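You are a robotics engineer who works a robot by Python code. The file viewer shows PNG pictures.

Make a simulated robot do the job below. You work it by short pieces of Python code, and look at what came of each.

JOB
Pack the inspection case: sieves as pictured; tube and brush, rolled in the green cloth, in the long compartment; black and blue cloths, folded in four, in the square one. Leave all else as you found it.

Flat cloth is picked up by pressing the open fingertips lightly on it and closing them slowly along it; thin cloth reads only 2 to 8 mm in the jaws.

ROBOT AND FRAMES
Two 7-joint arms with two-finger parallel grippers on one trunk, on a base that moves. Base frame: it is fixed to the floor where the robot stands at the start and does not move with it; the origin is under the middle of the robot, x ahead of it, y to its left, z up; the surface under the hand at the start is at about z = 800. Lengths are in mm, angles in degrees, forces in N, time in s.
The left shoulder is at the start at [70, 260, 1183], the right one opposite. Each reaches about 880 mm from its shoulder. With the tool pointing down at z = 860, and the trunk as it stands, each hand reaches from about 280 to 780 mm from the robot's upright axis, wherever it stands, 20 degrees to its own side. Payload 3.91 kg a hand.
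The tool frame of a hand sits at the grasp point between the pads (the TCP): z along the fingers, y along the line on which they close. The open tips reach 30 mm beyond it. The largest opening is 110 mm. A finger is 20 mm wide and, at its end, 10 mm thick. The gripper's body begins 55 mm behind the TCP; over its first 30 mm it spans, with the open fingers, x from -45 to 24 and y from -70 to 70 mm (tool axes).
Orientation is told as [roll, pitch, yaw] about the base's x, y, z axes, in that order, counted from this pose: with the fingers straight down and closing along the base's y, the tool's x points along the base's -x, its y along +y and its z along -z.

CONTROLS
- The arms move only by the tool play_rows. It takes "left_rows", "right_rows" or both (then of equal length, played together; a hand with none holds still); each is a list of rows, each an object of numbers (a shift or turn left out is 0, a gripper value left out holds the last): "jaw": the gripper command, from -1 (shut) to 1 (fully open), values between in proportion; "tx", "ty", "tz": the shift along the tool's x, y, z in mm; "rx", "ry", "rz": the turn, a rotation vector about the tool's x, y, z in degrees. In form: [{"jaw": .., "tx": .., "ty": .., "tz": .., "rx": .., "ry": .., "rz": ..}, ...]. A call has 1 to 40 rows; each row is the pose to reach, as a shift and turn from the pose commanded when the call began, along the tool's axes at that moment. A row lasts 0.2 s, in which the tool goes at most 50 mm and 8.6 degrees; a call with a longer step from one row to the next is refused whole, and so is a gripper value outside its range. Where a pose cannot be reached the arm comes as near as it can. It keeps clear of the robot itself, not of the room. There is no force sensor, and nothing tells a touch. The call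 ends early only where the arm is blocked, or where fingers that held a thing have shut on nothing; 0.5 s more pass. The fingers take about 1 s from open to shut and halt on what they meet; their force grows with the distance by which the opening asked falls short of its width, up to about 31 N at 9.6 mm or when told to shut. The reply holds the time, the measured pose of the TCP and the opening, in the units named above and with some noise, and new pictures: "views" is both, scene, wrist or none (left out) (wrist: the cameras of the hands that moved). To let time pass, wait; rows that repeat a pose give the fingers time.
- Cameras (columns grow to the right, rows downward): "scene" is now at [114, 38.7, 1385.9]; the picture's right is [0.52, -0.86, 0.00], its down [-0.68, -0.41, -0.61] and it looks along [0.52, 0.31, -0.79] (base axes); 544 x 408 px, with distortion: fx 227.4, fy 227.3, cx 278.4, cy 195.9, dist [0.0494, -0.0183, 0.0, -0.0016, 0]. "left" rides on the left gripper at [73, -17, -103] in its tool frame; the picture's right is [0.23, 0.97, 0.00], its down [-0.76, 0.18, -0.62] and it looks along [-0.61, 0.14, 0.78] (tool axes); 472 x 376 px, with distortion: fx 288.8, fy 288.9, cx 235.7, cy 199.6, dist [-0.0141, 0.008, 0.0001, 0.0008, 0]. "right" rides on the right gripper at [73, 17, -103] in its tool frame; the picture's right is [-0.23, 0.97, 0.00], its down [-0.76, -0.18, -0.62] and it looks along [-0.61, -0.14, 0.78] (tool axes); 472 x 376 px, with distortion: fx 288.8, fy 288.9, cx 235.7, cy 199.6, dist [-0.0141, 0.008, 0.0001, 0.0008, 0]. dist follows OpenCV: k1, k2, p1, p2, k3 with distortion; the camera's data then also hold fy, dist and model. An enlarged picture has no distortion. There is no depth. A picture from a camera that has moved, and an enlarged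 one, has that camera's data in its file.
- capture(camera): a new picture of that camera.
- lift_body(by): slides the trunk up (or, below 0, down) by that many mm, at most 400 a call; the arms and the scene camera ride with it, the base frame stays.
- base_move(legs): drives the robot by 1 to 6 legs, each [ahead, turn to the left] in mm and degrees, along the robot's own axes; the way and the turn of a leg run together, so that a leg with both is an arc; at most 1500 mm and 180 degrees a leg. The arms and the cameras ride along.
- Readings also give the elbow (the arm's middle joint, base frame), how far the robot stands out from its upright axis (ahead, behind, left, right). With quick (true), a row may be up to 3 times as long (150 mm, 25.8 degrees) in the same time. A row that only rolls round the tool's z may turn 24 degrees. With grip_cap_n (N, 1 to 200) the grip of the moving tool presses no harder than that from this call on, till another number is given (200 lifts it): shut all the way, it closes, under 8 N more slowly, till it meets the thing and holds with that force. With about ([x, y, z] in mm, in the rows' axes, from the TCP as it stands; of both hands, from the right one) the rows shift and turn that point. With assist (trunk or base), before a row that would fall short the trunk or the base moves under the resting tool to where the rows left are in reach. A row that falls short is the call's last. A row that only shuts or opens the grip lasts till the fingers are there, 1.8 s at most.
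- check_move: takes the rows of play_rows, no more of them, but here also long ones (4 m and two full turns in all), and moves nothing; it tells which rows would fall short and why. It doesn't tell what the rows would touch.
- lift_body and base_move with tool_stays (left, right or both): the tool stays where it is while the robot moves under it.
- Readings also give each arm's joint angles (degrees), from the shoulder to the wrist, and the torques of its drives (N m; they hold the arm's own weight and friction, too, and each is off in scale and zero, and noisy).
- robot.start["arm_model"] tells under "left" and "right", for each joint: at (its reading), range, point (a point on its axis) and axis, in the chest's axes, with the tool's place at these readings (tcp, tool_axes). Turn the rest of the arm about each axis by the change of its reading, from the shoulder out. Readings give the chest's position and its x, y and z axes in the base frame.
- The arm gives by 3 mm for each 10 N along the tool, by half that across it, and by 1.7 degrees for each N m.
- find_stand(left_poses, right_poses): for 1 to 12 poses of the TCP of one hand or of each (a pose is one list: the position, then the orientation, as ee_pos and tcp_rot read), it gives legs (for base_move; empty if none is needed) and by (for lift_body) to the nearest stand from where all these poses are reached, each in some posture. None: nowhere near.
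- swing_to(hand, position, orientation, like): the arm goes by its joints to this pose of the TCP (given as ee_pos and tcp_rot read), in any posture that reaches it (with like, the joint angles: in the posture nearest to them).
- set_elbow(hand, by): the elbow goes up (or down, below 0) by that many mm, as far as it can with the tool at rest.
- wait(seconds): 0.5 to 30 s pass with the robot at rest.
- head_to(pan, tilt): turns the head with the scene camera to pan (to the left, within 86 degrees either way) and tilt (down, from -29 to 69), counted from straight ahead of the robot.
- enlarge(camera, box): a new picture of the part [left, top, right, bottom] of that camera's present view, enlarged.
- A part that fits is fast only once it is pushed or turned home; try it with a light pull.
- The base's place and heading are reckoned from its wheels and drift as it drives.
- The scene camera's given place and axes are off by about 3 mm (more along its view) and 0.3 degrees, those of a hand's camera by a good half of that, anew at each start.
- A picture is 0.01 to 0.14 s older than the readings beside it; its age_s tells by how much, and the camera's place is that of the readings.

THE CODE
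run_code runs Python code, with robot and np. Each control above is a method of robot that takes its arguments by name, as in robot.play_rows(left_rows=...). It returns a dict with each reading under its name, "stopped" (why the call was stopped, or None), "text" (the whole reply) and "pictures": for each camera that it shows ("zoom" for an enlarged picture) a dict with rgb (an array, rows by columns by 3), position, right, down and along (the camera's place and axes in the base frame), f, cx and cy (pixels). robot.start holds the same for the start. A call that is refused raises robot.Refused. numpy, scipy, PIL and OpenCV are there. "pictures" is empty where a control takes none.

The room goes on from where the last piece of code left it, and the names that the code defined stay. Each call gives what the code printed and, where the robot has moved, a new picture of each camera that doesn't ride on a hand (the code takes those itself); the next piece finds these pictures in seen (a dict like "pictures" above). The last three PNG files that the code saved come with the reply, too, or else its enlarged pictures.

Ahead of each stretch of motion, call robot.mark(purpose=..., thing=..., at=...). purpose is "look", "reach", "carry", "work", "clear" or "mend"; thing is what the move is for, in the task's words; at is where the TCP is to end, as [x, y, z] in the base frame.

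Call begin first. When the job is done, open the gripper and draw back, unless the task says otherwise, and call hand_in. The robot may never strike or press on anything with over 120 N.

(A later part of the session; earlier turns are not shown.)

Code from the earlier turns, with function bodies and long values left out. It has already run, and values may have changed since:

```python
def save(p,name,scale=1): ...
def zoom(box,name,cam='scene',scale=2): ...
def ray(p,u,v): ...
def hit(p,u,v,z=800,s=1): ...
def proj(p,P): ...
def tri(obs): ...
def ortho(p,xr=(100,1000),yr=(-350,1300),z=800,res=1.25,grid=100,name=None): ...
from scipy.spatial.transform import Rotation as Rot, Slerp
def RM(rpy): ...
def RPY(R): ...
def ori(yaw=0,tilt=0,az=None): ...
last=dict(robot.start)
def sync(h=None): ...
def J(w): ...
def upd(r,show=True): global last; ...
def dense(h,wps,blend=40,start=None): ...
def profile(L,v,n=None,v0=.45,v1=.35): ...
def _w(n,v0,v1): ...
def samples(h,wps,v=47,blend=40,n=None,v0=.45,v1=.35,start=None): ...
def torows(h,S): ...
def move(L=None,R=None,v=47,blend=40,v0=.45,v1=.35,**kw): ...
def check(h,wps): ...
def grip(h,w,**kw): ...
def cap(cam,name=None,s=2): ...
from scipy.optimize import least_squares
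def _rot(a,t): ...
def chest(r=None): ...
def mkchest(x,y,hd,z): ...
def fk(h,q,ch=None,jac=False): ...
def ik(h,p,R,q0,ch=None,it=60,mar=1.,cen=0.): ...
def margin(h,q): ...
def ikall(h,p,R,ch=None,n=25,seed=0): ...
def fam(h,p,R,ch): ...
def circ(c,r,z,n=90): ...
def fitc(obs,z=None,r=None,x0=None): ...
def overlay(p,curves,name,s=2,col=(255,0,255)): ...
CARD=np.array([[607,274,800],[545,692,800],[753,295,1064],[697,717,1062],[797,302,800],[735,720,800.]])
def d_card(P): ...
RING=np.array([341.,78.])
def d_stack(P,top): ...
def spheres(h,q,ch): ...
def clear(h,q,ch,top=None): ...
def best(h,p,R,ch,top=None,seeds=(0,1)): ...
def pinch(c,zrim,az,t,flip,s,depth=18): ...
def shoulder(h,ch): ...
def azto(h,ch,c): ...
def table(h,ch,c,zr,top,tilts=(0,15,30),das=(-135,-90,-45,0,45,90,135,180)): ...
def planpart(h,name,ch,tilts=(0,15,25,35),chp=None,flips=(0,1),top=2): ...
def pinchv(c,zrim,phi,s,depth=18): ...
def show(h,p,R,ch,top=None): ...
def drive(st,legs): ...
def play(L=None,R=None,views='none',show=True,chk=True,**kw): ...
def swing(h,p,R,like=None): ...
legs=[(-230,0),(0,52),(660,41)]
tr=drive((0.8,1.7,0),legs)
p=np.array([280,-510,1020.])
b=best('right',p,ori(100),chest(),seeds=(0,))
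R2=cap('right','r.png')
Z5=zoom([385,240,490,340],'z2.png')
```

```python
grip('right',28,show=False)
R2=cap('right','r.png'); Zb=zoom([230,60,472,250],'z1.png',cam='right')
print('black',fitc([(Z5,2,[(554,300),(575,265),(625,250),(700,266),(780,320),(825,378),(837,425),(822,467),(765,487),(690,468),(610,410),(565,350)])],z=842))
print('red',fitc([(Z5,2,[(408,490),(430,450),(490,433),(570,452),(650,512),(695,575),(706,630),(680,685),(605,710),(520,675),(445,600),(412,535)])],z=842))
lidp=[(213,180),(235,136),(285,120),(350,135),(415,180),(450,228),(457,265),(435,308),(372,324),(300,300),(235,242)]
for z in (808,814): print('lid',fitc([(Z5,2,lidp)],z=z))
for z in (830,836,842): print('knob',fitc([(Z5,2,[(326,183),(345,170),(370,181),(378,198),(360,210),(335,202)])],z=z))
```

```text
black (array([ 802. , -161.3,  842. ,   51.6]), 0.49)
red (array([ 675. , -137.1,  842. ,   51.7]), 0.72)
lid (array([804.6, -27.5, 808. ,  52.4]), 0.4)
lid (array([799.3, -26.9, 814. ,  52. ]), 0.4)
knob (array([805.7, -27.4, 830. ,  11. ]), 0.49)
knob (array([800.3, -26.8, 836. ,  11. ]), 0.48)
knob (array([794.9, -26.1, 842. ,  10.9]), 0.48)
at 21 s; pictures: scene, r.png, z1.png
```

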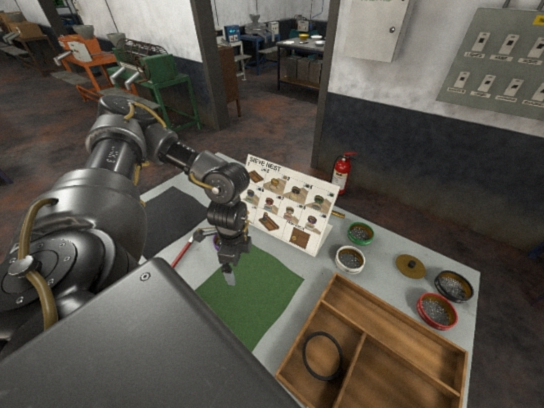

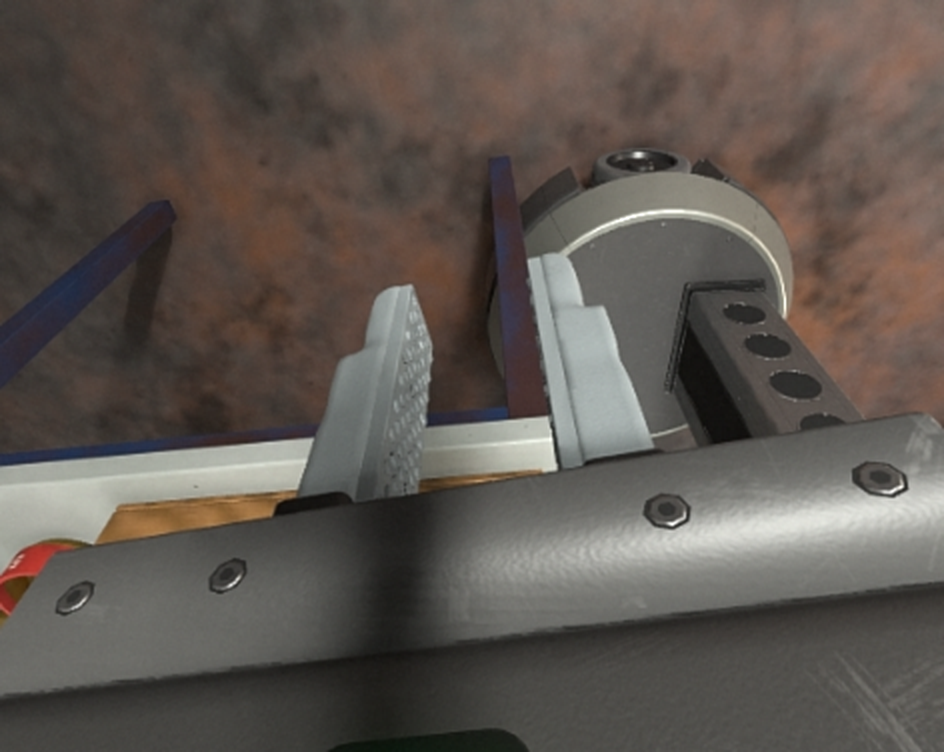

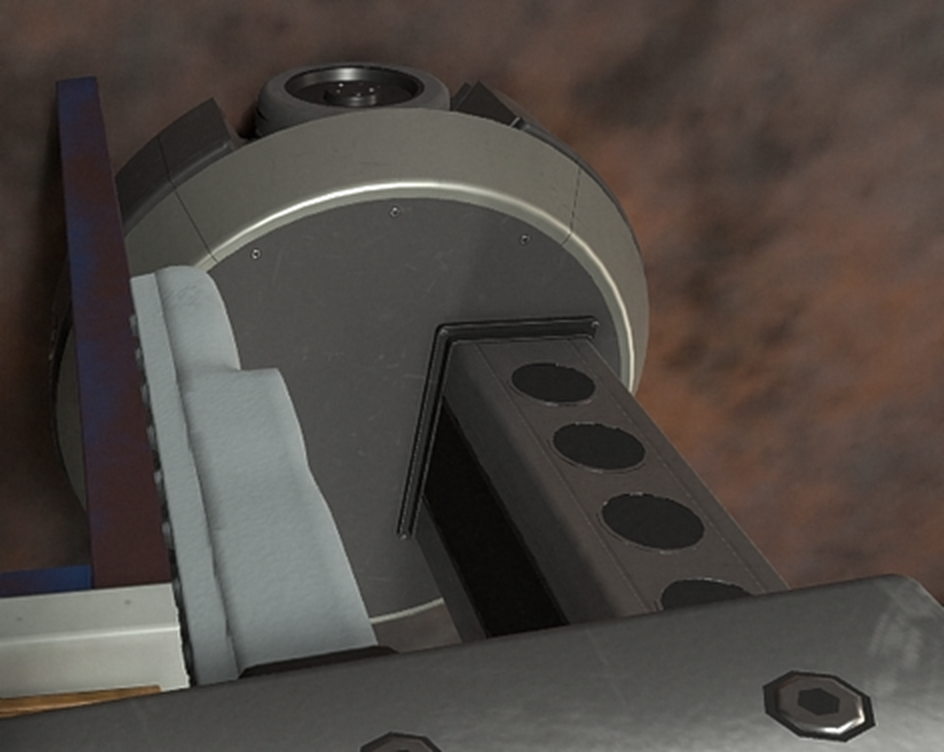

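```python
print('mast',hit(Zb,452,342,245,2),hit(Zb,585,337,245,2),hit(Zb,412,520,245,2))
PARTS=dict(pan=(722,814),black=(800,-160),green=(810,183),blue=(583,793),red=(676,-137),white=(667,158),purple=(419,588))
def planpart(h,name,ch,tilts=(0,15,25,35),chp=None,flips=(0,1),top=2):
    chp=chp or ch; lvl=list(PARTS).index(name); zr=848+32*lvl; res=[]
    for t in tilts:
      bt=[]
      for f in (flips if t else (0,)):
        for s in (1,-1):
            a0=azto(h,ch,PARTS[name]); b1=max([best(h,*pinch(PARTS[name],842,a0+da,t,f,s),ch,zr-32 if lvl else None,seeds=(0,))+(a0+da,) for da in ((-50,-25,0,25,50) if t else (-135,-90,-45,0,45,90,135,180))],key=lambda b:b[0])
            if b1[1] is None: continue
            a0=azto(h,chp,RING); b2=max([min([best(h,*pinch(RING,zr+dz,a0+da,t,f,s),chp,zr-32 if lvl else None,seeds=(0,)) for dz in (0,40)],key=lambda b:b[0])+(a0+da,) for da in ((45,90,135,180) if t else (-90,0,90,180))],key=lambda b:b[0])
            bt.append((round(max(-99,min(b1[0],b2[0]))),t,f,s,round(b1[3]),round(b2[3]),round(b1[0]),round(max(-99,b2[0]))))
      if bt: res.append(max(bt))
    return res
for st in ((70,500,48),(45,470,62)):
    print(st,shoulder('right',mkchest(*st,0)))
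    for name,zs in (('pan',(1280,1330)),('black',(1230,1280,1330)),('green',(1330,)),('blue',(1330,1400)),('red',(1330,1400)),('white',(1420,)),('purple',(1420,))):
        for z in zs:
            print(' ',name,z,planpart('right',name,mkchest(*st,z)))
```

```text
mast [-77.4 -92.5 245. ] [-192.5  -91.3  245. ] [-74.8 103.1 245. ]
(70, 500, 48) [310.1 378.    0. ]
  pan 1280 [(12, 0, 0, 1, 227, 6, 22, 12), (1, 15, 0, 1, 97, 96, 12, 1), (4, 25, 0, -1, 22, 96, 18, 4), (1, 35, 1, 1, 22, -39, 26, 1)]
  pan 1330 [(22, 0, 0, 1, -88, 96, 22, 22), (12, 15, 0, -1, 22, 96, 23, 12), (9, 25, 1, 1, 22, 96, 30, 9), (7, 35, 0, -1, 22, 96, 18, 7)]
  black 1230 [(3, 15, 0, 1, -98, 96, 25, 3), (3, 25, 0, 1, -98, 96, 30, 3), (4, 35, 0, 1, -98, 96, 23, 4)]
  black 1280 [(1, 25, 0, 1, -73, 96, 33, 1), (3, 35, 0, 1, -98, 96, 28, 3)]
  black 1330 [(3, 35, 1, 1, -23, 96, 24, 3)]
  green 1330 [(10, 0, 0, 1, 24, 6, 43, 10), (1, 15, 0, 1, 29, 96, 43, 1), (1, 25, 0, 1, 29, 96, 41, 1), (2, 35, 0, 1, 29, 96, 31, 2)]
  blue 1330 [(5, 0, 0, 1, -78, 6, 22, 5), (-5, 15, 0, 1, 82, 96, -5, 2), (-6, 25, 0, 1, 32, 96, -6, 2), (3, 35, 0, 1, 7, 96, 18, 3)]
  blue 1400 [(16, 0, 0, 1, -78, 6, 24, 16), (9, 15, 0, -1, 57, 96, 30, 9), (6, 25, 1, 1, 32, 96, 32, 6), (4, 35, 1, 1, 32, 96, 35, 4)]
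  red 1330 [(5, 0, 0, 1, -190, 96, 28, 5), (3, 15, 0, 1, -105, 96, 37, 3), (3, 25, 0, 1, -105, 96, 37, 3), (4, 35, 0, 1, -105, 96, 31, 4)]
  red 1400 [(11, 0, 0, 1, -145, 6, 22, 11), (1, 15, 0, 1, -105, 96, 39, 1), (1, 25, 0, 1, -105, 96, 40, 1), (2, 35, 0, 1, -105, 96, 31, 2)]
  white 1420 [(9, 0, 0, 1, 13, 6, 46, 9), (1, 15, 0, 1, 18, 96, 44, 1), (1, 25, 0, 1, 18, 96, 43, 1), (2, 35, 0, 1, 18, 96, 31, 2)]
  purple 1420 [(4, 0, 0, 1, 108, 6, 25, 4), (2, 15, 0, 1, 113, 96, 37, 2), (2, 25, 0, 1, 113, 96, 37, 2), (3, 35, 0, 1, 63, 96, 31, 3)]
(45, 470, 62) [307.4 409.7   0. ]
  pan 1280 [(3, 0, 0, 1, -91, -174, 21, 3), (-99, 15, 1, 1, 19, -39, 23, -99), (1, 25, 1, 1, 19, -39, 24, 1), (-99, 35, 1, 1, 19, -39, 25, -99)]
  pan 1330 [(15, 0, 0, 1, 224, 96, 23, 15), (8, 15, 1, -1, 94, 96, 11, 8), (7, 25, 0, -1, 19, -39, 20, 7), (5, 35, 1, 1, 19, -39, 33, 5)]
  black 1230 [(-99, 25, 0, -1, -24, -39, 2, -99), (-99, 35, 1, 1, -49, -39, 24, -99)]
  black 1280 [(-99, 35, 1, 1, -24, -39, 19, -99)]
  black 1330 []
  green 1330 [(1, 0, 0, 1, 66, -174, 39, 1), (-99, 15, 1, 1, -74, -39, 18, -99), (1, 25, 0, -1, -74, -39, 11, 1), (-99, 35, 1, 1, 26, -39, 10, -99)]
  blue 1330 [(-99, 0, 0, 1, -81, -174, 23, -99), (-99, 15, 1, 1, 54, -39, 27, -99), (-99, 25, 1, 1, 54, -39, 27, -99), (-99, 35, 1, 1, 54, -39, 23, -99)]
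  blue 1400 [(11, 0, 0, 1, -81, 96, 27, 11), (3, 15, 1, 1, 54, 96, 30, 3), (3, 25, 1, 1, 29, -39, 32, 3), (2, 35, 1, 1, 29, -39, 35, 2)]
  red 1330 [(-99, 15, 1, 1, -31, -39, 15, -99), (-99, 25, 1, 1, -81, -39, 16, -99), (-99, 35, 1, 1, -81, -39, 35, -99)]
  red 1400 [(-99, 15, 1, 1, -31, -39, 8, -99), (1, 25, 1, 1, -31, -39, 25, 1), (-99, 35, 1, 1, -56, -39, 35, -99)]
  white 1420 [(1, 0, 0, 1, 100, -174, 42, 1), (-99, 15, 1, 1, 15, -39, 22, -99), (-99, 25, 1, 1, 15, -39, 30, -99), (-99, 35, 1, 1, 15, -39, 26, -99)]
  purple 1420 [(-99, 0, 0, 1, 58, -174, 31, -99), (-99, 15, 1, 1, 58, -39, 28, -99), (-99, 25, 1, 1, 108, -39, 26, -99), (-99, 35, 1, 1, 108, -39, 28, -99)]
at 21 s; pictures: none, as the robot has not moved
```

```python
def ringsc(ch,zr,t):
    a0=azto('right',ch,RING); o=-99
    for da in ((45,90,135) if t else (0,90,180,-90)):
        for f,s in (((0,1),(0,-1)) if t else ((0,1),)):
            o=max(o,best('right',*pinch(RING,zr,a0+da,t,f,s),ch,zr-70,seeds=(0,))[0])
    return round(o)
for sh in ((300,380),(280,340),(240,380),(200,330),(240,420)):
    for h in (5,20,35):
        b=np.array(sh)-269*np.array([np.cos(np.radians(h-75)),np.sin(np.radians(h-75))])
        mx=b[0]-75*np.cos(np.radians(h))+100*np.sin(np.radians(h)); gap=209-.0528*(b[1]+178)-mx
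        print(sh,h,b,'mastgap',round(gap),'low t25@1280',ringsc(mkchest(*b,h,1280),915,25),'top t0@1425',ringsc(mkchest(*b,h,1425),1075,0),'top t20',ringsc(mkchest(*b,h,1425),1075,20),'d',{k:round(np.linalg.norm(np.array(PARTS[k])-sh)) for k in ('pan','black','red','blue')})
```

```text
(300, 380) 5 [208.  632.8] mastgap 24 low t25@1280 23 top t0@1425 21 top t20 22 d {'pan': 605, 'black': 736, 'red': 639, 'blue': 501}
(300, 380) 20 [145.7 600.4] mastgap 58 low t25@1280 14 top t0@1425 14 top t20 13 d {'pan': 605, 'black': 736, 'red': 639, 'blue': 501}
(300, 380) 35 [ 93.9 552.9] mastgap 81 low t25@1280 4 top t0@1425 13 top t20 6 d {'pan': 605, 'black': 736, 'red': 639, 'blue': 501}
(280, 340) 5 [188.  592.8] mastgap 46 low t25@1280 26 top t0@1425 14 top t20 23 d {'pan': 648, 'black': 721, 'red': 620, 'blue': 545}
(280, 340) 20 [125.7 560.4] mastgap 81 low t25@1280 17 top t0@1425 14 top t20 15 d {'pan': 648, 'black': 721, 'red': 620, 'blue': 545}
(280, 340) 35 [ 73.9 512.9] mastgap 103 low t25@1280 7 top t0@1425 13 top t20 12 d {'pan': 648, 'black': 721, 'red': 620, 'blue': 545}
(240, 380) 5 [148.  632.8] mastgap 84 low t25@1280 33 top t0@1425 24 top t20 32 d {'pan': 649, 'black': 778, 'red': 676, 'blue': 537}
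(240, 380) 20 [ 85.7 600.4] mastgap 118 low t25@1280 21 top t0@1425 21 top t20 19 d {'pan': 649, 'black': 778, 'red': 676, 'blue': 537}
(240, 380) 35 [ 33.9 552.9] mastgap 141 low t25@1280 13 top t0@1425 15 top t20 12 d {'pan': 649, 'black': 778, 'red': 676, 'blue': 537}
(200, 330) 5 [108.  582.8] mastgap 127 low t25@1280 32 top t0@1425 18 top t20 27 d {'pan': 712, 'black': 775, 'red': 667, 'blue': 601}
(200, 330) 20 [ 45.7 550.4] mastgap 161 low t25@1280 28 top t0@1425 18 top t20 26 d {'pan': 712, 'black': 775, 'red': 667, 'blue': 601}
(200, 330) 35 [ -6.1 502.9] mastgap 183 low t25@1280 17 top t0@1425 18 top t20 15 d {'pan': 712, 'black': 775, 'red': 667, 'blue': 601}
(240, 420) 5 [148.  672.8] mastgap 82 low t25@1280 34 top t0@1425 29 top t20 33 d {'pan': 623, 'black': 806, 'red': 707, 'blue': 507}
(240, 420) 20 [ 85.7 640.4] mastgap 116 low t25@1280 21 top t0@1425 22 top t20 20 d {'pan': 623, 'black': 806, 'red': 707, 'blue': 507}
(240, 420) 35 [ 33.9 592.9] mastgap 138 low t25@1280 11 top t0@1425 15 top t20 11 d {'pan': 623, 'black': 806, 'red': 707, 'blue': 507}
at 21 s; pictures: none, as the robot has not moved
```

```python
for st in ((160,600,10),(135,570,18)):
    print(st,shoulder('right',mkchest(*st,0)))
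    for name,zs in (('pan',(1280,1320)),('black',(1280,1320)),('green',(1320,)),('blue',(1420,)),('red',(1420,)),('white',(1420,)),('purple',(1420,))):
        for z in zs:
            print(' ',name,z,planpart('right',name,mkchest(*st,z)))
```

```text
(160, 600, 10) [274.1 356.1   0. ]
  pan 1280 [(3, 15, 1, 1, 71, 59, 3, 14), (6, 25, 1, 1, 46, 59, 6, 9), (8, 35, 0, -1, 21, 104, 8, 26)]
  pan 1320 [(1, 15, 1, 1, 71, 59, 1, 14), (3, 25, 1, 1, 46, 14, 3, 15), (7, 35, 0, -1, 21, 104, 7, 26)]
  black 1280 [(17, 25, 0, -1, -19, 104, 17, 25), (26, 35, 0, -1, -19, 104, 31, 26)]
  black 1320 [(26, 35, 0, -1, -19, 104, 27, 26)]
  green 1320 [(19, 0, 0, 1, -18, 14, 23, 19), (24, 15, 1, -1, 7, 59, 39, 24), (30, 25, 0, 1, 7, 104, 51, 30), (31, 35, 0, 1, 7, 104, 31, 34)]
  blue 1420 [(8, 0, 0, 1, -35, 14, 8, 26), (16, 15, 0, -1, 105, 104, 16, 22), (19, 25, 0, -1, 80, 104, 19, 24), (21, 35, 1, 1, 55, 59, 21, 27)]
  red 1420 [(23, 15, 0, -1, -1, 104, 26, 23), (25, 25, 0, -1, -26, 104, 41, 25), (25, 35, 0, -1, -1, 104, 31, 25)]
  white 1420 [(19, 0, 0, 1, 18, 14, 37, 19), (25, 15, 1, -1, -2, 59, 49, 25), (31, 25, 0, 1, -2, 104, 49, 31), (31, 35, 0, 1, -2, 104, 31, 35)]
  purple 1420 [(17, 0, 0, -1, 238, -166, 20, 17), (22, 15, 1, -1, 83, 59, 36, 22), (28, 25, 0, 1, 108, 104, 39, 28), (31, 35, 0, 1, 83, 104, 31, 31)]
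(135, 570, 18) [281.9 344.4   0. ]
  pan 1280 [(-4, 0, 0, -1, 137, -167, -4, 19), (7, 15, 0, -1, 47, 103, 7, 10), (7, 25, 0, -1, 22, 103, 7, 10), (8, 35, 0, -1, 22, 103, 12, 8)]
  pan 1320 [(-4, 0, 0, -1, 137, -167, -4, 19), (3, 15, 1, 1, 47, 13, 3, 9), (7, 25, 1, 1, 47, 13, 7, 8), (11, 35, 0, -1, 22, 58, 11, 17)]
  black 1280 [(8, 15, 0, -1, 6, 103, 8, 16), (17, 25, 0, -1, -19, 103, 31, 17), (14, 35, 0, -1, -19, 103, 31, 14)]
  black 1320 [(9, 25, 1, -1, -69, 58, 12, 9), (11, 35, 0, -1, -19, 103, 31, 11)]
  green 1320 [(16, 0, 0, 1, 28, 13, 26, 16), (19, 15, 1, -1, 8, 58, 41, 19), (27, 25, 0, 1, 8, 103, 50, 27), (29, 35, 0, 1, 8, 103, 31, 29)]
  blue 1420 [(9, 0, 0, 1, -34, 13, 9, 19), (10, 15, 1, 1, 81, 13, 17, 10), (20, 25, 0, -1, 56, 58, 20, 27), (19, 35, 0, 1, 6, 103, 19, 31)]
  red 1420 [(19, 0, 0, 1, -141, 13, 19, 19), (20, 15, 0, 1, -101, 103, 20, 23), (20, 25, 0, 1, -101, 103, 20, 30), (28, 35, 0, 1, -26, 103, 28, 29)]
  white 1420 [(17, 0, 0, 1, 19, 13, 41, 17), (20, 15, 1, -1, 24, 58, 48, 20), (28, 25, 0, 1, -1, 103, 48, 28), (29, 35, 0, 1, -1, 103, 31, 29)]
  purple 1420 [(14, 0, 0, 1, 106, 13, 20, 14), (17, 15, 0, 1, 86, 103, 37, 17), (25, 25, 0, 1, 111, 103, 38, 25), (29, 35, 0, 1, 86, 103, 31, 29)]
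at 21 s; pictures: none, as the robot has not moved
```

```python
robot.mark(purpose='reach',thing='pan of the sieve nest',at=[540,810,1020])
upd(robot.head_to(pan=-30,tilt=50),False)
r=upd(robot.base_move(legs=[[0,88]])); sync(); S6=r['pictures']['scene']; save(S6,'s.png',2.5); print(r['text'][-300:])
```

```text
t 29.1 stopped stopped in leg 1: the robot was blocked (the scanner: something stands in the base's way); the commanded pose is now the measured one
  left [35.0, 495.7, 1021.3] [-0.3, -0.2, -24.0] w 109.9 elb [-135.0, 629.0, 1380.0] q [94.6, 63.8, -123.4, 135.5, -66.9, -18.7, 97.1]
  right [526.7, -247.0, 1019.9] [0.0, -0.3, 136.2] w 28.1 elb [459.0, -455.0, 1369.0] q [77.3, 89.4, -101.1, 125.7, -70.2, -13.5, 23.8]
  chest [0.2, -0.1, 1381.9] base [-2.1, -1.2, 36.2]
660.0, 710.0]
chest position: [0.2, -0.1, 1381.9]
chest axes: [[0.8079, 0.5893, -0.0001], [-0.5893, 0.8079, 0.0001], [0.0001, 0.0, 1.0]]
head pan, tilt: [-30.1, 50.0]
stopped in leg 1: the robot was blocked (the scanner: something stands in the base's way); the commanded pose is now the measured one
at 29 s; pictures: scene, s.png
```

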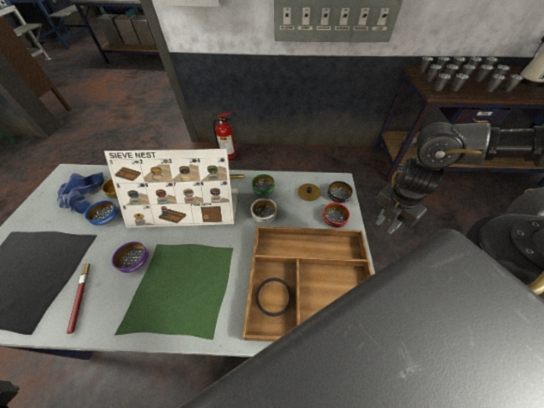

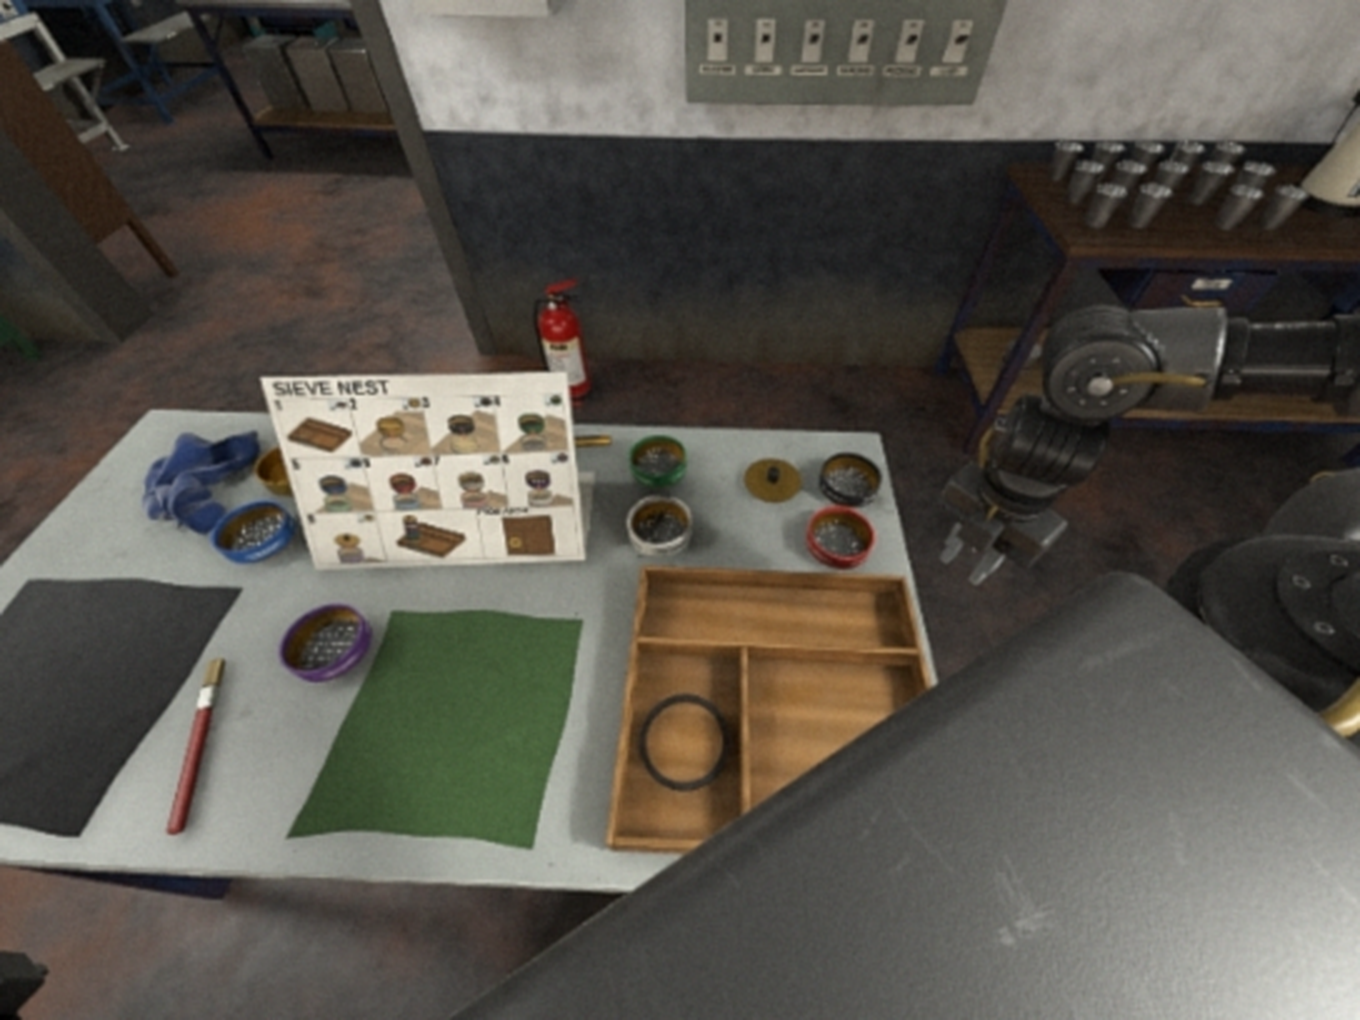

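```python
Z6=zoom([55,235,245,350],'z1.png')
ortho(S6,name='o.png')
print('leg foot',hit(S6,228,892,0,2.5))
st=last['robot x, y, heading']
legs=[(-200,0),(0,33),(690,11)]; tr=drive(st,legs)
q=np.array(last['right_joint angles'])
print('card',min(clear('right',q,mkchest(*s,1383))['card'] for s in tr[::3]))
def mastgap(x,y,h):
    C=Rot.from_euler('z',h,degrees=True).as_matrix()[:2,:2]; P=np.array([[-70,-105],[-70,105],[-200,-105],[-200,105]])@C.T+[x,y]
    return (205-.0528*(P[:,1]+278)-P[:,0]).min()
print('mast',min(mastgap(*s) for s in tr))
for s in (1,):
    for phi in (90,120,150): print('pick',s,phi,show('right',*pinchv(PARTS['pan'],842,phi,s),mkchest(*tr[-1],1383)))
```

```text
leg foot [ 162.5 1096.2    0. ]
  -> -163 -119 36
  -> -163 -119 69
  -> 18 545 80
card 56.01183656643627
mast 56.26650721240016
pick 1 90 yaw180 sc34 q[  59   59 -102   52  -50    9  -11] el[ 621  704 1263] {'card': 77, 'low': 58, 'chest': 372}
pick 1 120 yaw-150 sc35 q[  59   61 -101   61  -49    4  -37] el[ 629  688 1270] {'card': 60, 'low': 58, 'chest': 372}
pick 1 150 yaw-120 sc32 q[  57   65 -100   70  -48    0  -63] el[ 638  668 1276] {'card': 48, 'low': 58, 'chest': 373}
at 29 s; pictures: z1.png, o.png
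```

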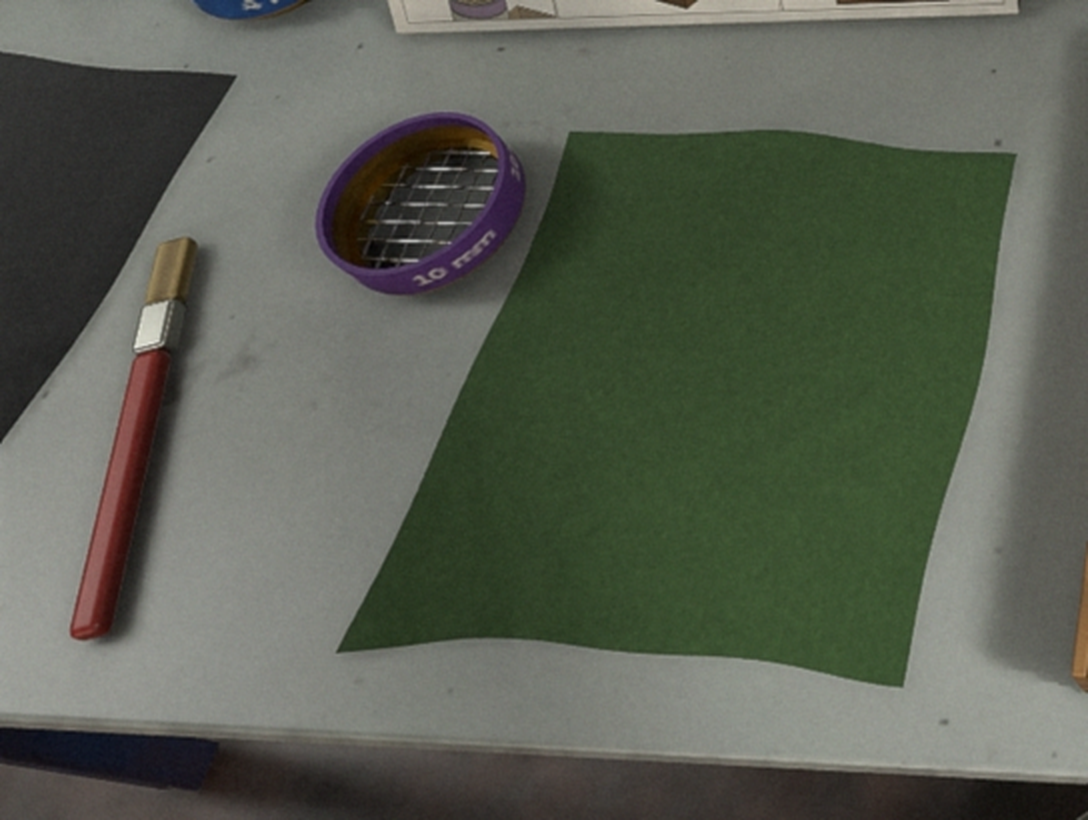

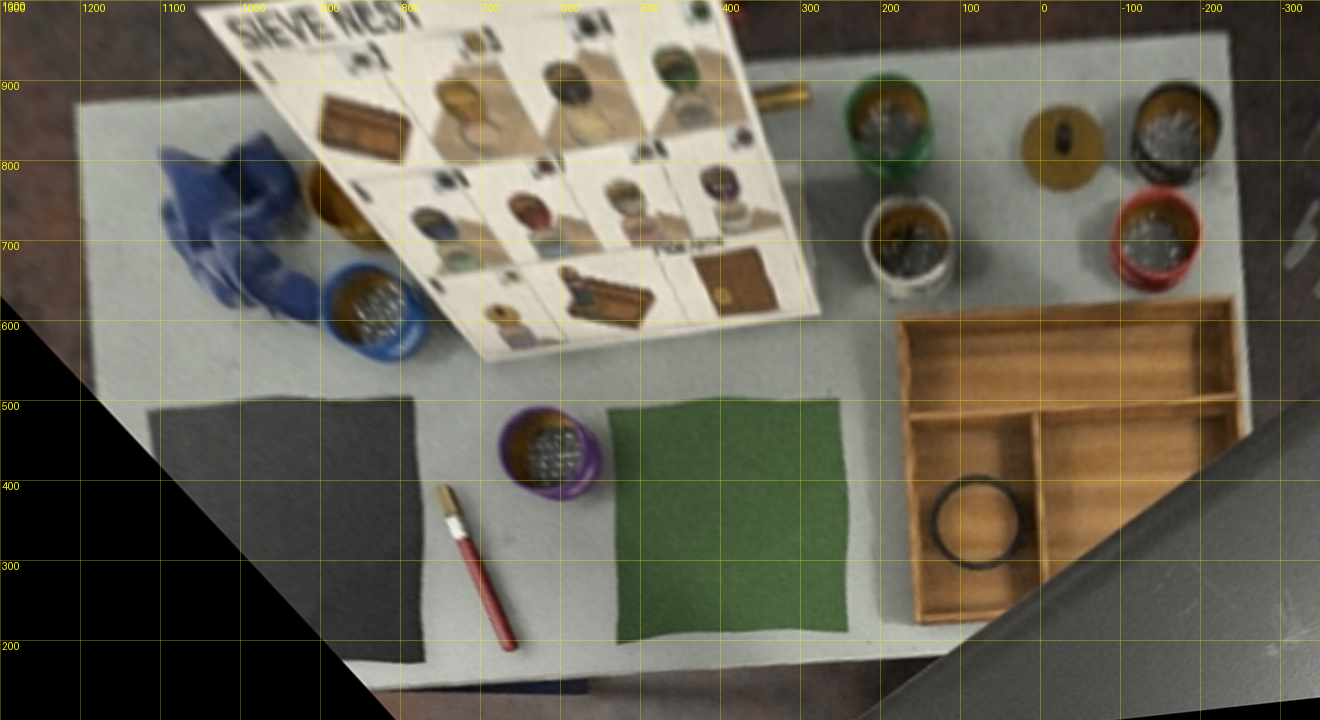

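```python
robot.mark(purpose='reach',thing='pan of the sieve nest',at=[569,732,1020])
r=upd(robot.base_move(legs=[[-200,0],[0,33],[690,11]])); sync(); S7=r['pictures']['scene']; save(S7,'s.png',2.5)
R3=cap('right','r.png')
```

```text
t 35.8 stopped None
  left [-293.2, 931.9, 1021.6] [-0.2, -0.2, 20.1] w 109.9 elb [-508.0, 910.0, 1380.0] q [94.5, 63.8, -123.4, 135.5, -66.9, -18.7, 97.2]
  right [576.7, 739.9, 1020.1] [0.0, -0.2, -179.8] w 28.1 elb [673.0, 544.0, 1369.0] q [77.2, 89.4, -101.1, 125.6, -70.2, -13.5, 23.8]
  chest [26.4, 551.2, 1381.9] base [27.2, 551.4, 80.2]
at 36 s; pictures: scene, s.png, r.png
```

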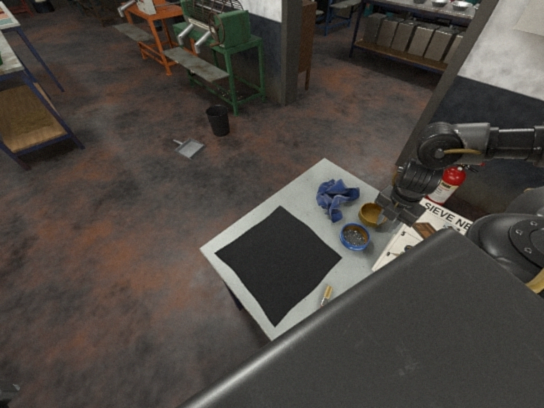

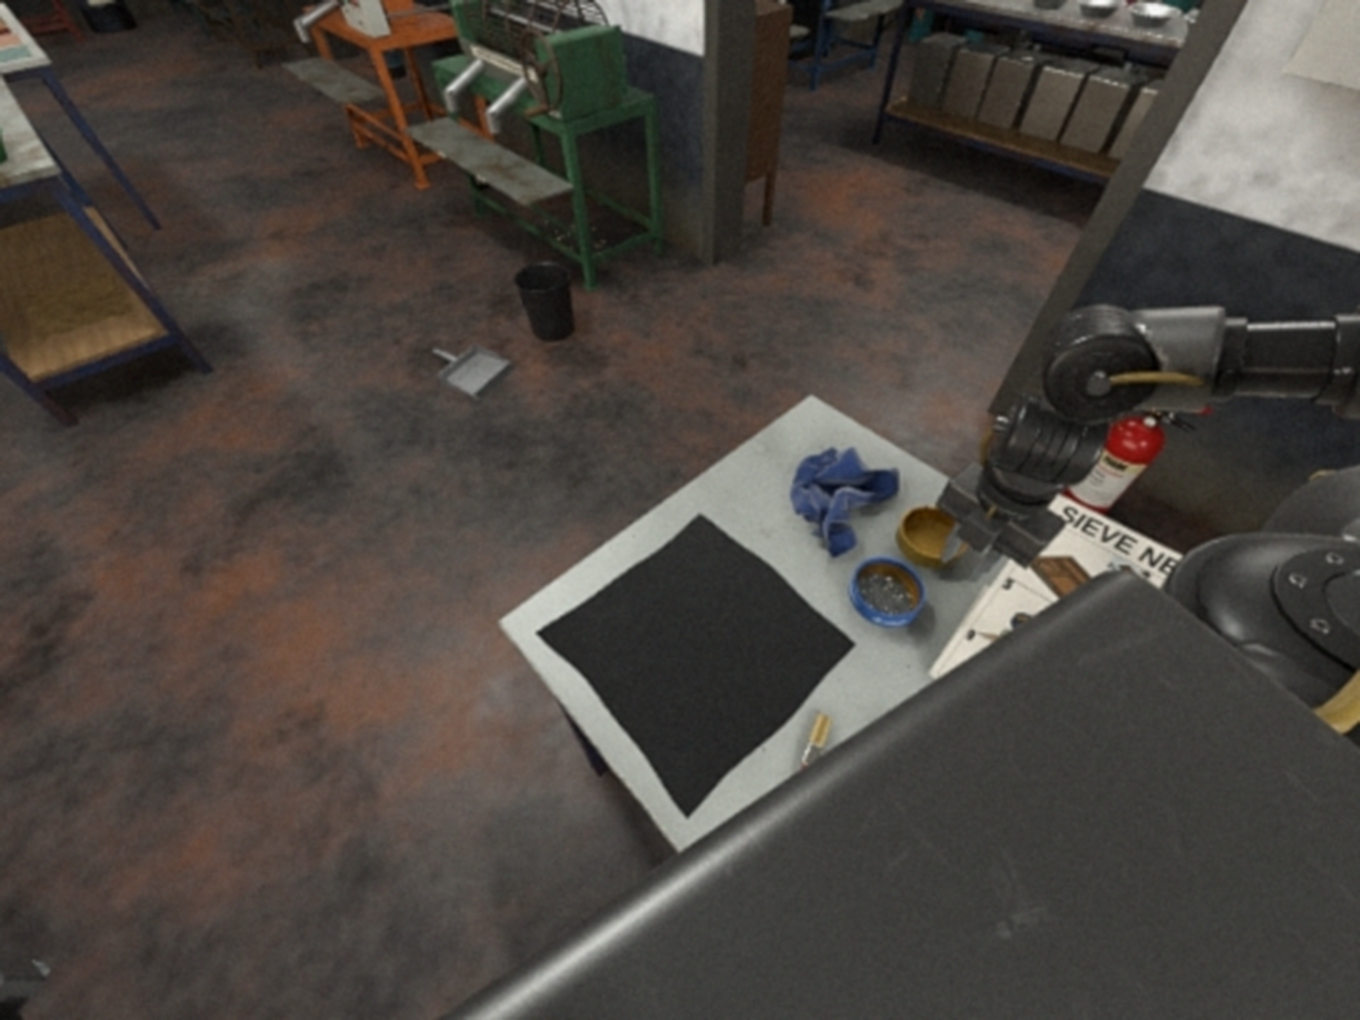

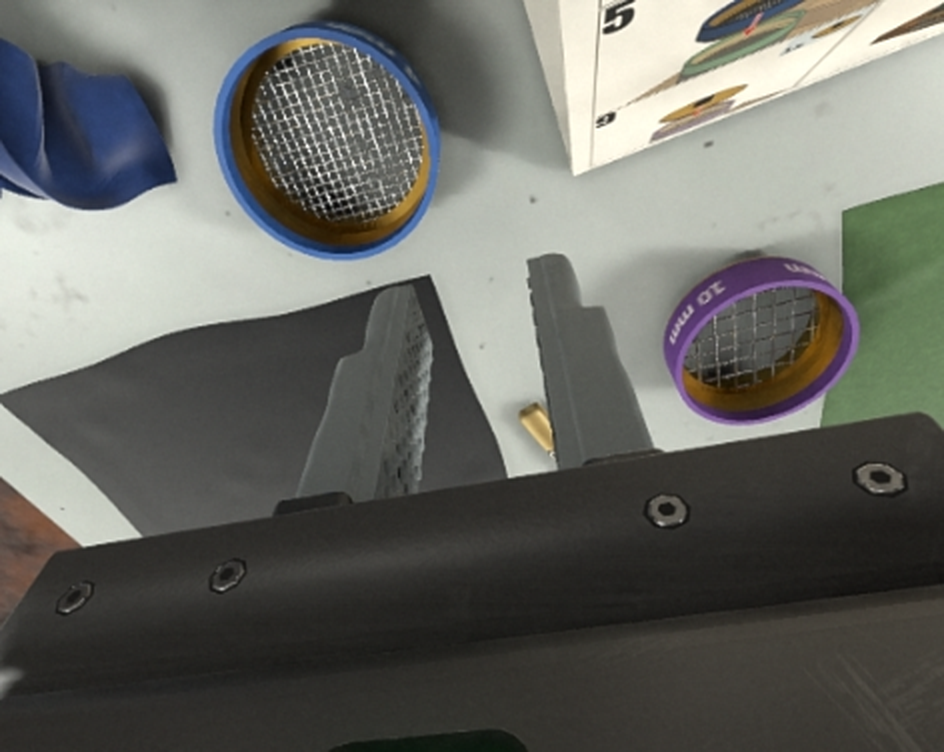

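```python
from scipy.ndimage import map_coordinates, gaussian_filter
def edges(p,c,r,z,ang,win=4.,step=.15,sig=.8):
    "find the strongest colour edge near the circle along its radial direction (window in mm); returns pixel points and strengths"
    im=gaussian_filter(np.asarray(p['rgb']).astype(float),(sig,sig,0)); o=np.arange(-win,win+1e-6,step); out=[]
    for a in ang:
        P=np.c_[c[0]+(r+o)*np.cos(a),c[1]+(r+o)*np.sin(a),np.full(len(o),z)]; uv=proj(p,P)
        if uv.min()<2 or uv[:,0].max()>im.shape[1]-3 or uv[:,1].max()>im.shape[0]-3: continue
        v=np.stack([map_coordinates(im[...,k],[uv[:,1],uv[:,0]],order=1) for k in range(3)],1)
        g=gaussian_filter(np.linalg.norm(np.gradient(v,axis=0),axis=1),2)*np.exp(-.5*(o/(win*1.2))**2); i=int(g.argmax())
        if 1<i<len(o)-2: out.append((uv[i,0],uv[i,1],g[i]/step))
    return np.array(out).reshape(-1,3)
RO,RI=52.0,49.0
def rimfit(pics,c,z,fixz=False,ro=None,ri=None,freer=False,name=None,excl=None,wins=(4,2.2,1.5)):
    ro=ro or RO; ri=ri or RI; x=np.array([c[0],c[1],z,ro,ri],float)
    for win in wins:
        O=[];D=[];K=[];UV=[]
        for k,p in enumerate(pics):
            a0=np.arctan2(x[1]-p['position'][1],x[0]-p['position'][0])
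            for kind,(r,ang) in enumerate(((x[3],a0+np.radians(np.arange(-90,91,3))),(x[4],a0+np.pi+np.radians(np.arange(-70,71,3))))):
                for u,v,g in edges(p,x,r,x[2],ang,win):
                    if g<3 or (excl and excl(p,u,v)): continue
                    o,d=ray(p,u,v); O.append(o);D.append(d);K.append(kind);UV.append((k,u,v))
        O=np.array(O);D=np.array(D);K=np.array(K); x0=x.copy()
        def f(y):
            P=(O+D*((y[2]-O[:,2])/D[:,2])[:,None])[:,:2]
            return np.r_[np.linalg.norm(P-y[:2],axis=1)-np.where(K==0,y[3],y[4]),(100 if fixz else 0)*(y[2]-z),(0 if freer else 100)*(y[3]-ro),(0 if freer else 100)*(y[4]-ri)]
        s=least_squares(f,x,loss='cauchy',f_scale=.4); x=s.x
    res=np.abs(s.fun[:-3])
    if name:
        overlay(pics[0],[circ(x,x[3],x[2],60),circ(x,x[4],x[2],60)],name,s=2)
    return x,f'inliers {(res<.5).sum()}/{len(res)} med {np.median(res):.2f}'
print('card',hit(R3,575,175,800,2),'black',hit(R3,430,275,800,2),'green',hit(R3,842,211,800,2))
b0=fitc([(R3,2,[(214,130),(235,62),(305,24),(390,55),(439,150),(415,220),(340,260),(260,218)])],z=842); print(b0)
Z7=zoom([305,170,400,260],'z1.png')
Zr=zoom([95,0,235,140],'z2.png',cam='right')
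for z in (836,842,848): print(rimfit([Zr],b0[0],z,fixz=True,freer=True,name='ov.png'))
```

```text
card [537.  691.5 800. ] black [496.8 784.8 800. ] green [483.4 545.1 800. ]
(array([586.9, 806.5, 842. ,  51.2]), 0.97)
(array([586.7, 809.1, 836. ,  51.5,  50.1]), 'inliers 61/89 med 0.30')
(array([585.3, 807.8, 842. ,  51.6,  47.9]), 'inliers 98/104 med 0.03')
(array([586.6, 806. , 848. ,  50.5,  46.9]), 'inliers 98/104 med 0.02')
at 36 s; pictures: z1.png, z2.png, ov.png
```

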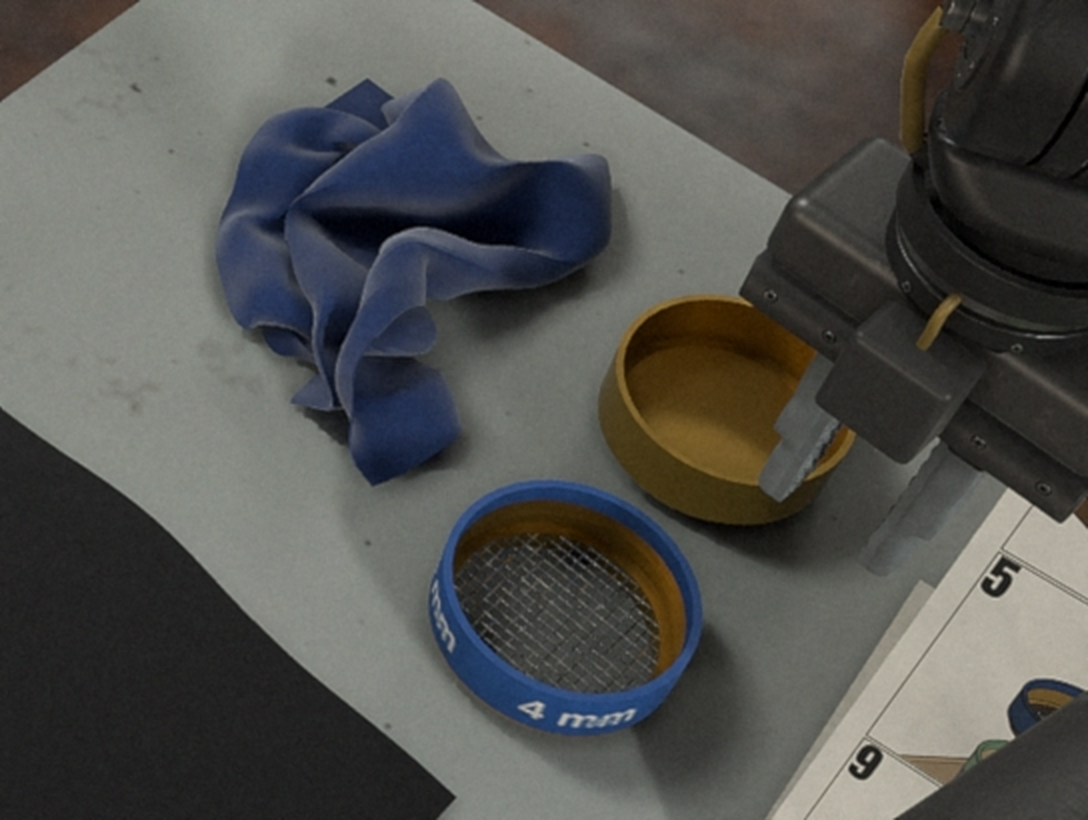

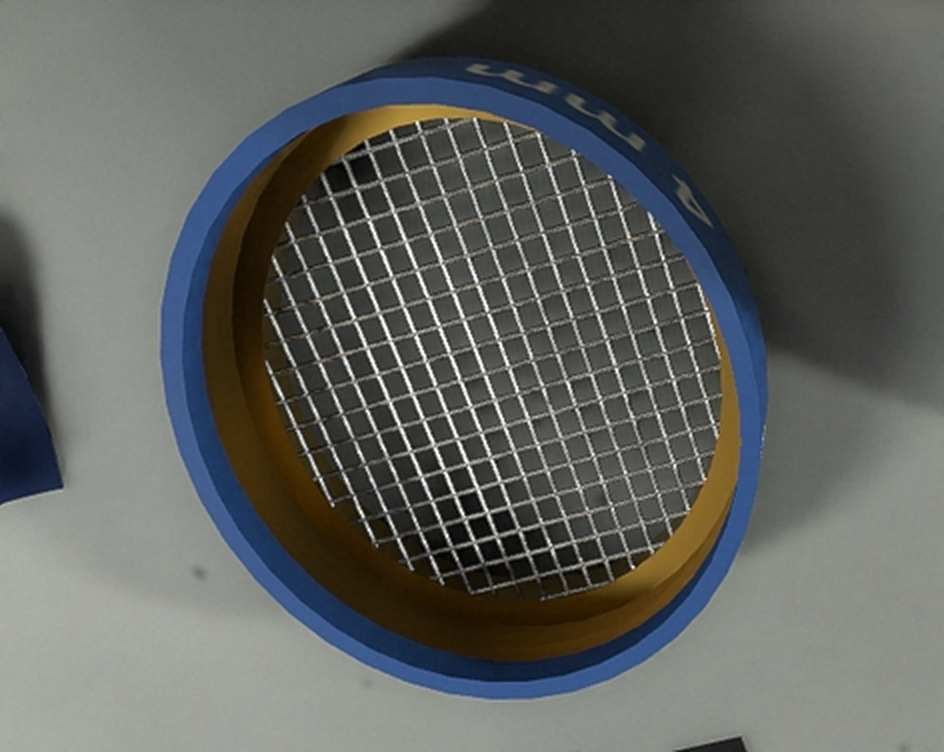

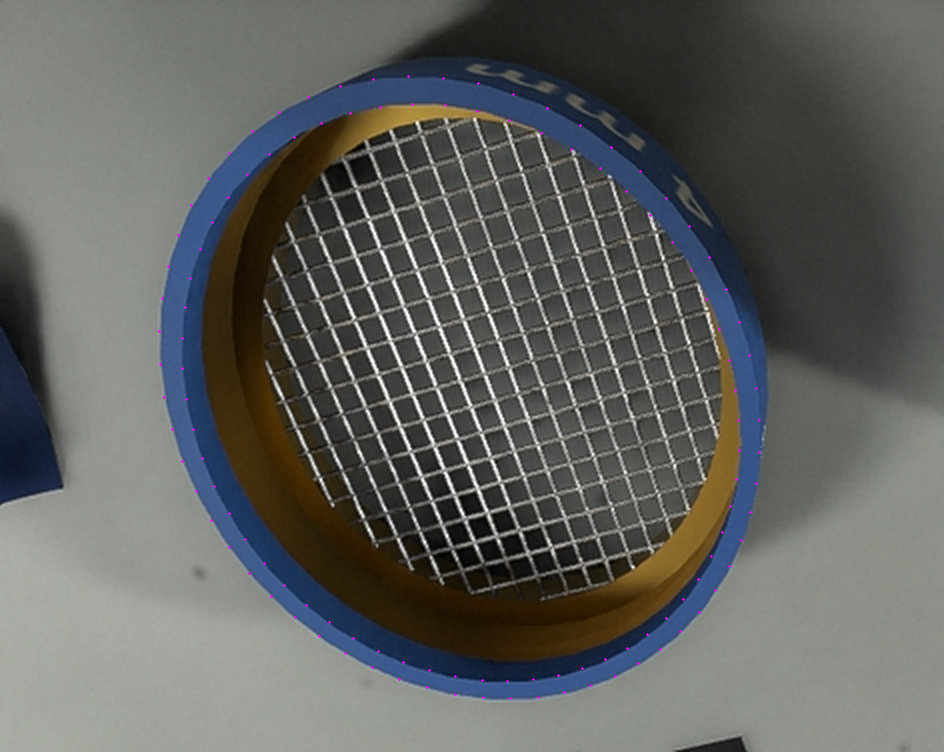

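```python
RO,RI=51.6,47.9
def cylz(p,u,v,c,r,s=2,far=True):
    o,d=ray(p,(u+.5)/s-.5,(v+.5)/s-.5); a=d[:2]@d[:2]; e=o[:2]-np.array(c[:2]); b=2*d[:2]@e; cc=e@e-r*r; t=(-b+(1 if far else -1)*np.sqrt(b*b-4*a*cc))/(2*a); return round((o+t*d)[2],1)
cb=(585.3,807.8)
print([cylz(Zr,480,v,cb,47.9) for v in (681,659,620,594)],[cylz(Zr,u,360,cb,47.9) for u in (184,204,236,264)])
print('blue scene',rimfit([Z7],(588,808),842,fixz=True))
print('both',rimfit([Zr,Z7],(586,808),842,freer=True))
pp=fitc([(Z7,2,[(616,365),(630,325),(665,301),(710,295),(745,298),(630,410),(680,460),(740,484),(845,452)])],z=842); print(pp)
print('pan',rimfit([Z7],pp[0],842,fixz=True,freer=True,name='ov.png'))
print('blue near wall',[cylz(Z7,580,v,(588,808),51.6,far=False) for v in (701,733)],'pan',[cylz(Z7,u,v,pp[0],51.6,far=False) for u,v in ((735,482),(725,522))])
```

```text
[np.float64(842.5), np.float64(832.8), np.float64(814.7), np.float64(802.0)] [np.float64(841.4), np.float64(831.4), np.float64(814.9), np.float64(799.8)]
blue scene (array([586. , 812.1, 842. ,  51.6,  47.9]), 'inliers 73/108 med 0.36')
both (array([585. , 808.4, 841.1,  51.6,  48.3]), 'inliers 143/201 med 0.15')
(array([723.5, 828.7, 842. ,  52. ]), 0.41)
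pan (array([722.7, 826.5, 842. ,  51.1,  49.9]), 'inliers 57/82 med 0.32')
blue near wall [np.float64(841.8), np.float64(816.5)] pan [np.float64(841.2), np.float64(811.1)]
at 36 s; pictures: ov.png
```

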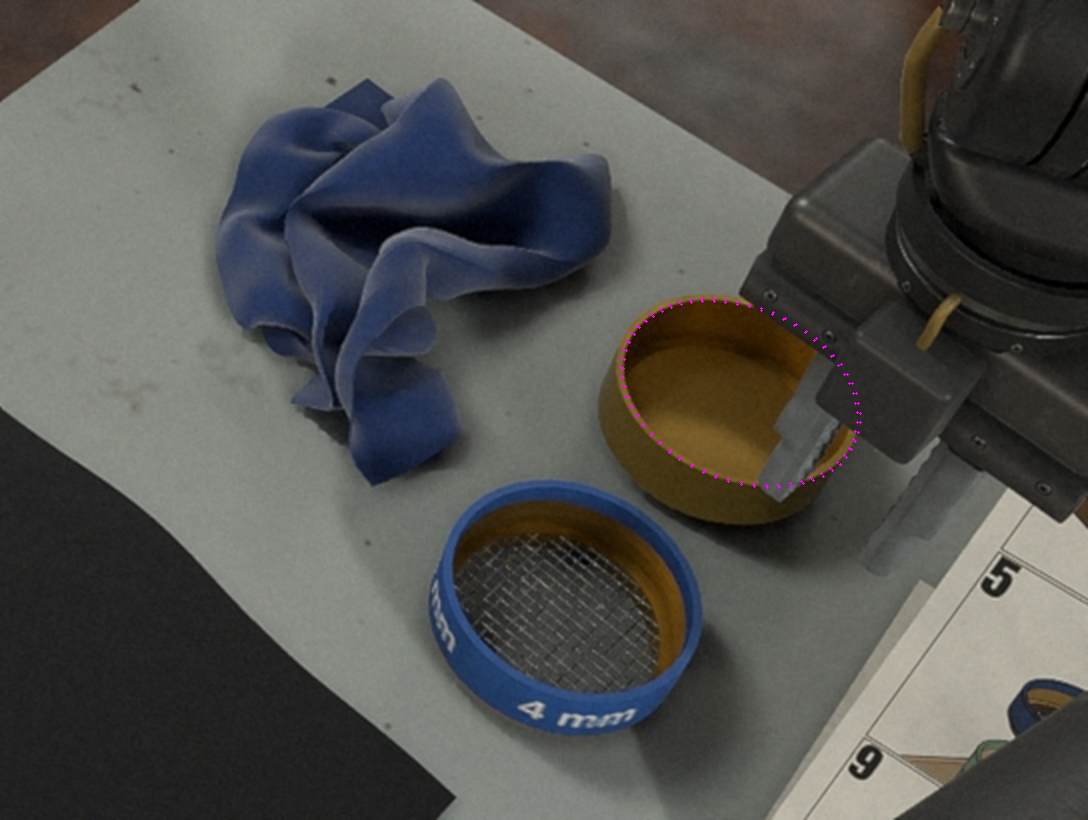

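```python
CARD0=CARD.copy()
def setoff(dx,dy):
    global CARD; CARD=CARD0+[dx,dy,0]
setoff(-5,0)
def sim(h,S,top=None,ch=None,q=None):
    ch=ch or chest(); q=np.array(last[h+'_joint angles']) if q is None else q; w={}; m=99; em=0
    for p,R,_ in S:
        q,e=ik(h,p,R,q,ch,it=30,mar=2); m=min(m,margin(h,q).min()); em=max(em,e)
        for k,v in clear(h,q,ch,top).items(): w[k]=min(w.get(k,1e9),round(v))
    return dict(w,margin=round(m),err=round(em,1),q=np.round(q).astype(int).tolist())
pg,Rg=pinchv((722,826),842,95,1)
wp=[([630,860,1000],None),(pg+[0,0,75],Rg)]
print(pg,sim('right',samples('right',wp,blend=80)))
robot.mark(purpose='reach',thing='pan of the sieve nest',at=list(map(float,pg)))
move(R=wp,blend=80)
R4=cap('right','r.png')
x,info=rimfit([R4],(722,826),842,name='ov.png'); print(x,info)
print(rimfit([R4],(722,826),842,fixz=True,freer=True))
```

```text
[717.6 876.1 854. ] {'card': 44, 'low': 133, 'chest': 312, 'margin': 14, 'err': np.float64(0.0), 'q': [71, 66, -104, 68, -58, 4, -11]}
t 37.7 stopped None
  left [-292.8, 932.6, 1021.4] [-0.2, -0.2, 20.1] w 109.9 elb [-508.0, 910.0, 1380.0] q [94.6, 63.8, -123.3, 135.6, -67.0, -18.6, 97.2]
  right [718.0, 876.9, 928.6] [-0.1, -0.2, -175.1] w 28.1 elb [653.0, 686.0, 1317.0] q [71.4, 66.1, -104.4, 67.9, -57.9, 4.5, -10.7]
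  chest [26.9, 552.1, 1381.4] base [27.2, 551.3, 80.1]
[724.3 826.9 841.2  51.6  47.9] inliers 86/86 med 0.13
(array([724.2, 826.9, 842. ,  51.1,  48. ]), 'inliers 86/86 med 0.02')
at 38 s; pictures: scene, r.png, ov.png
```

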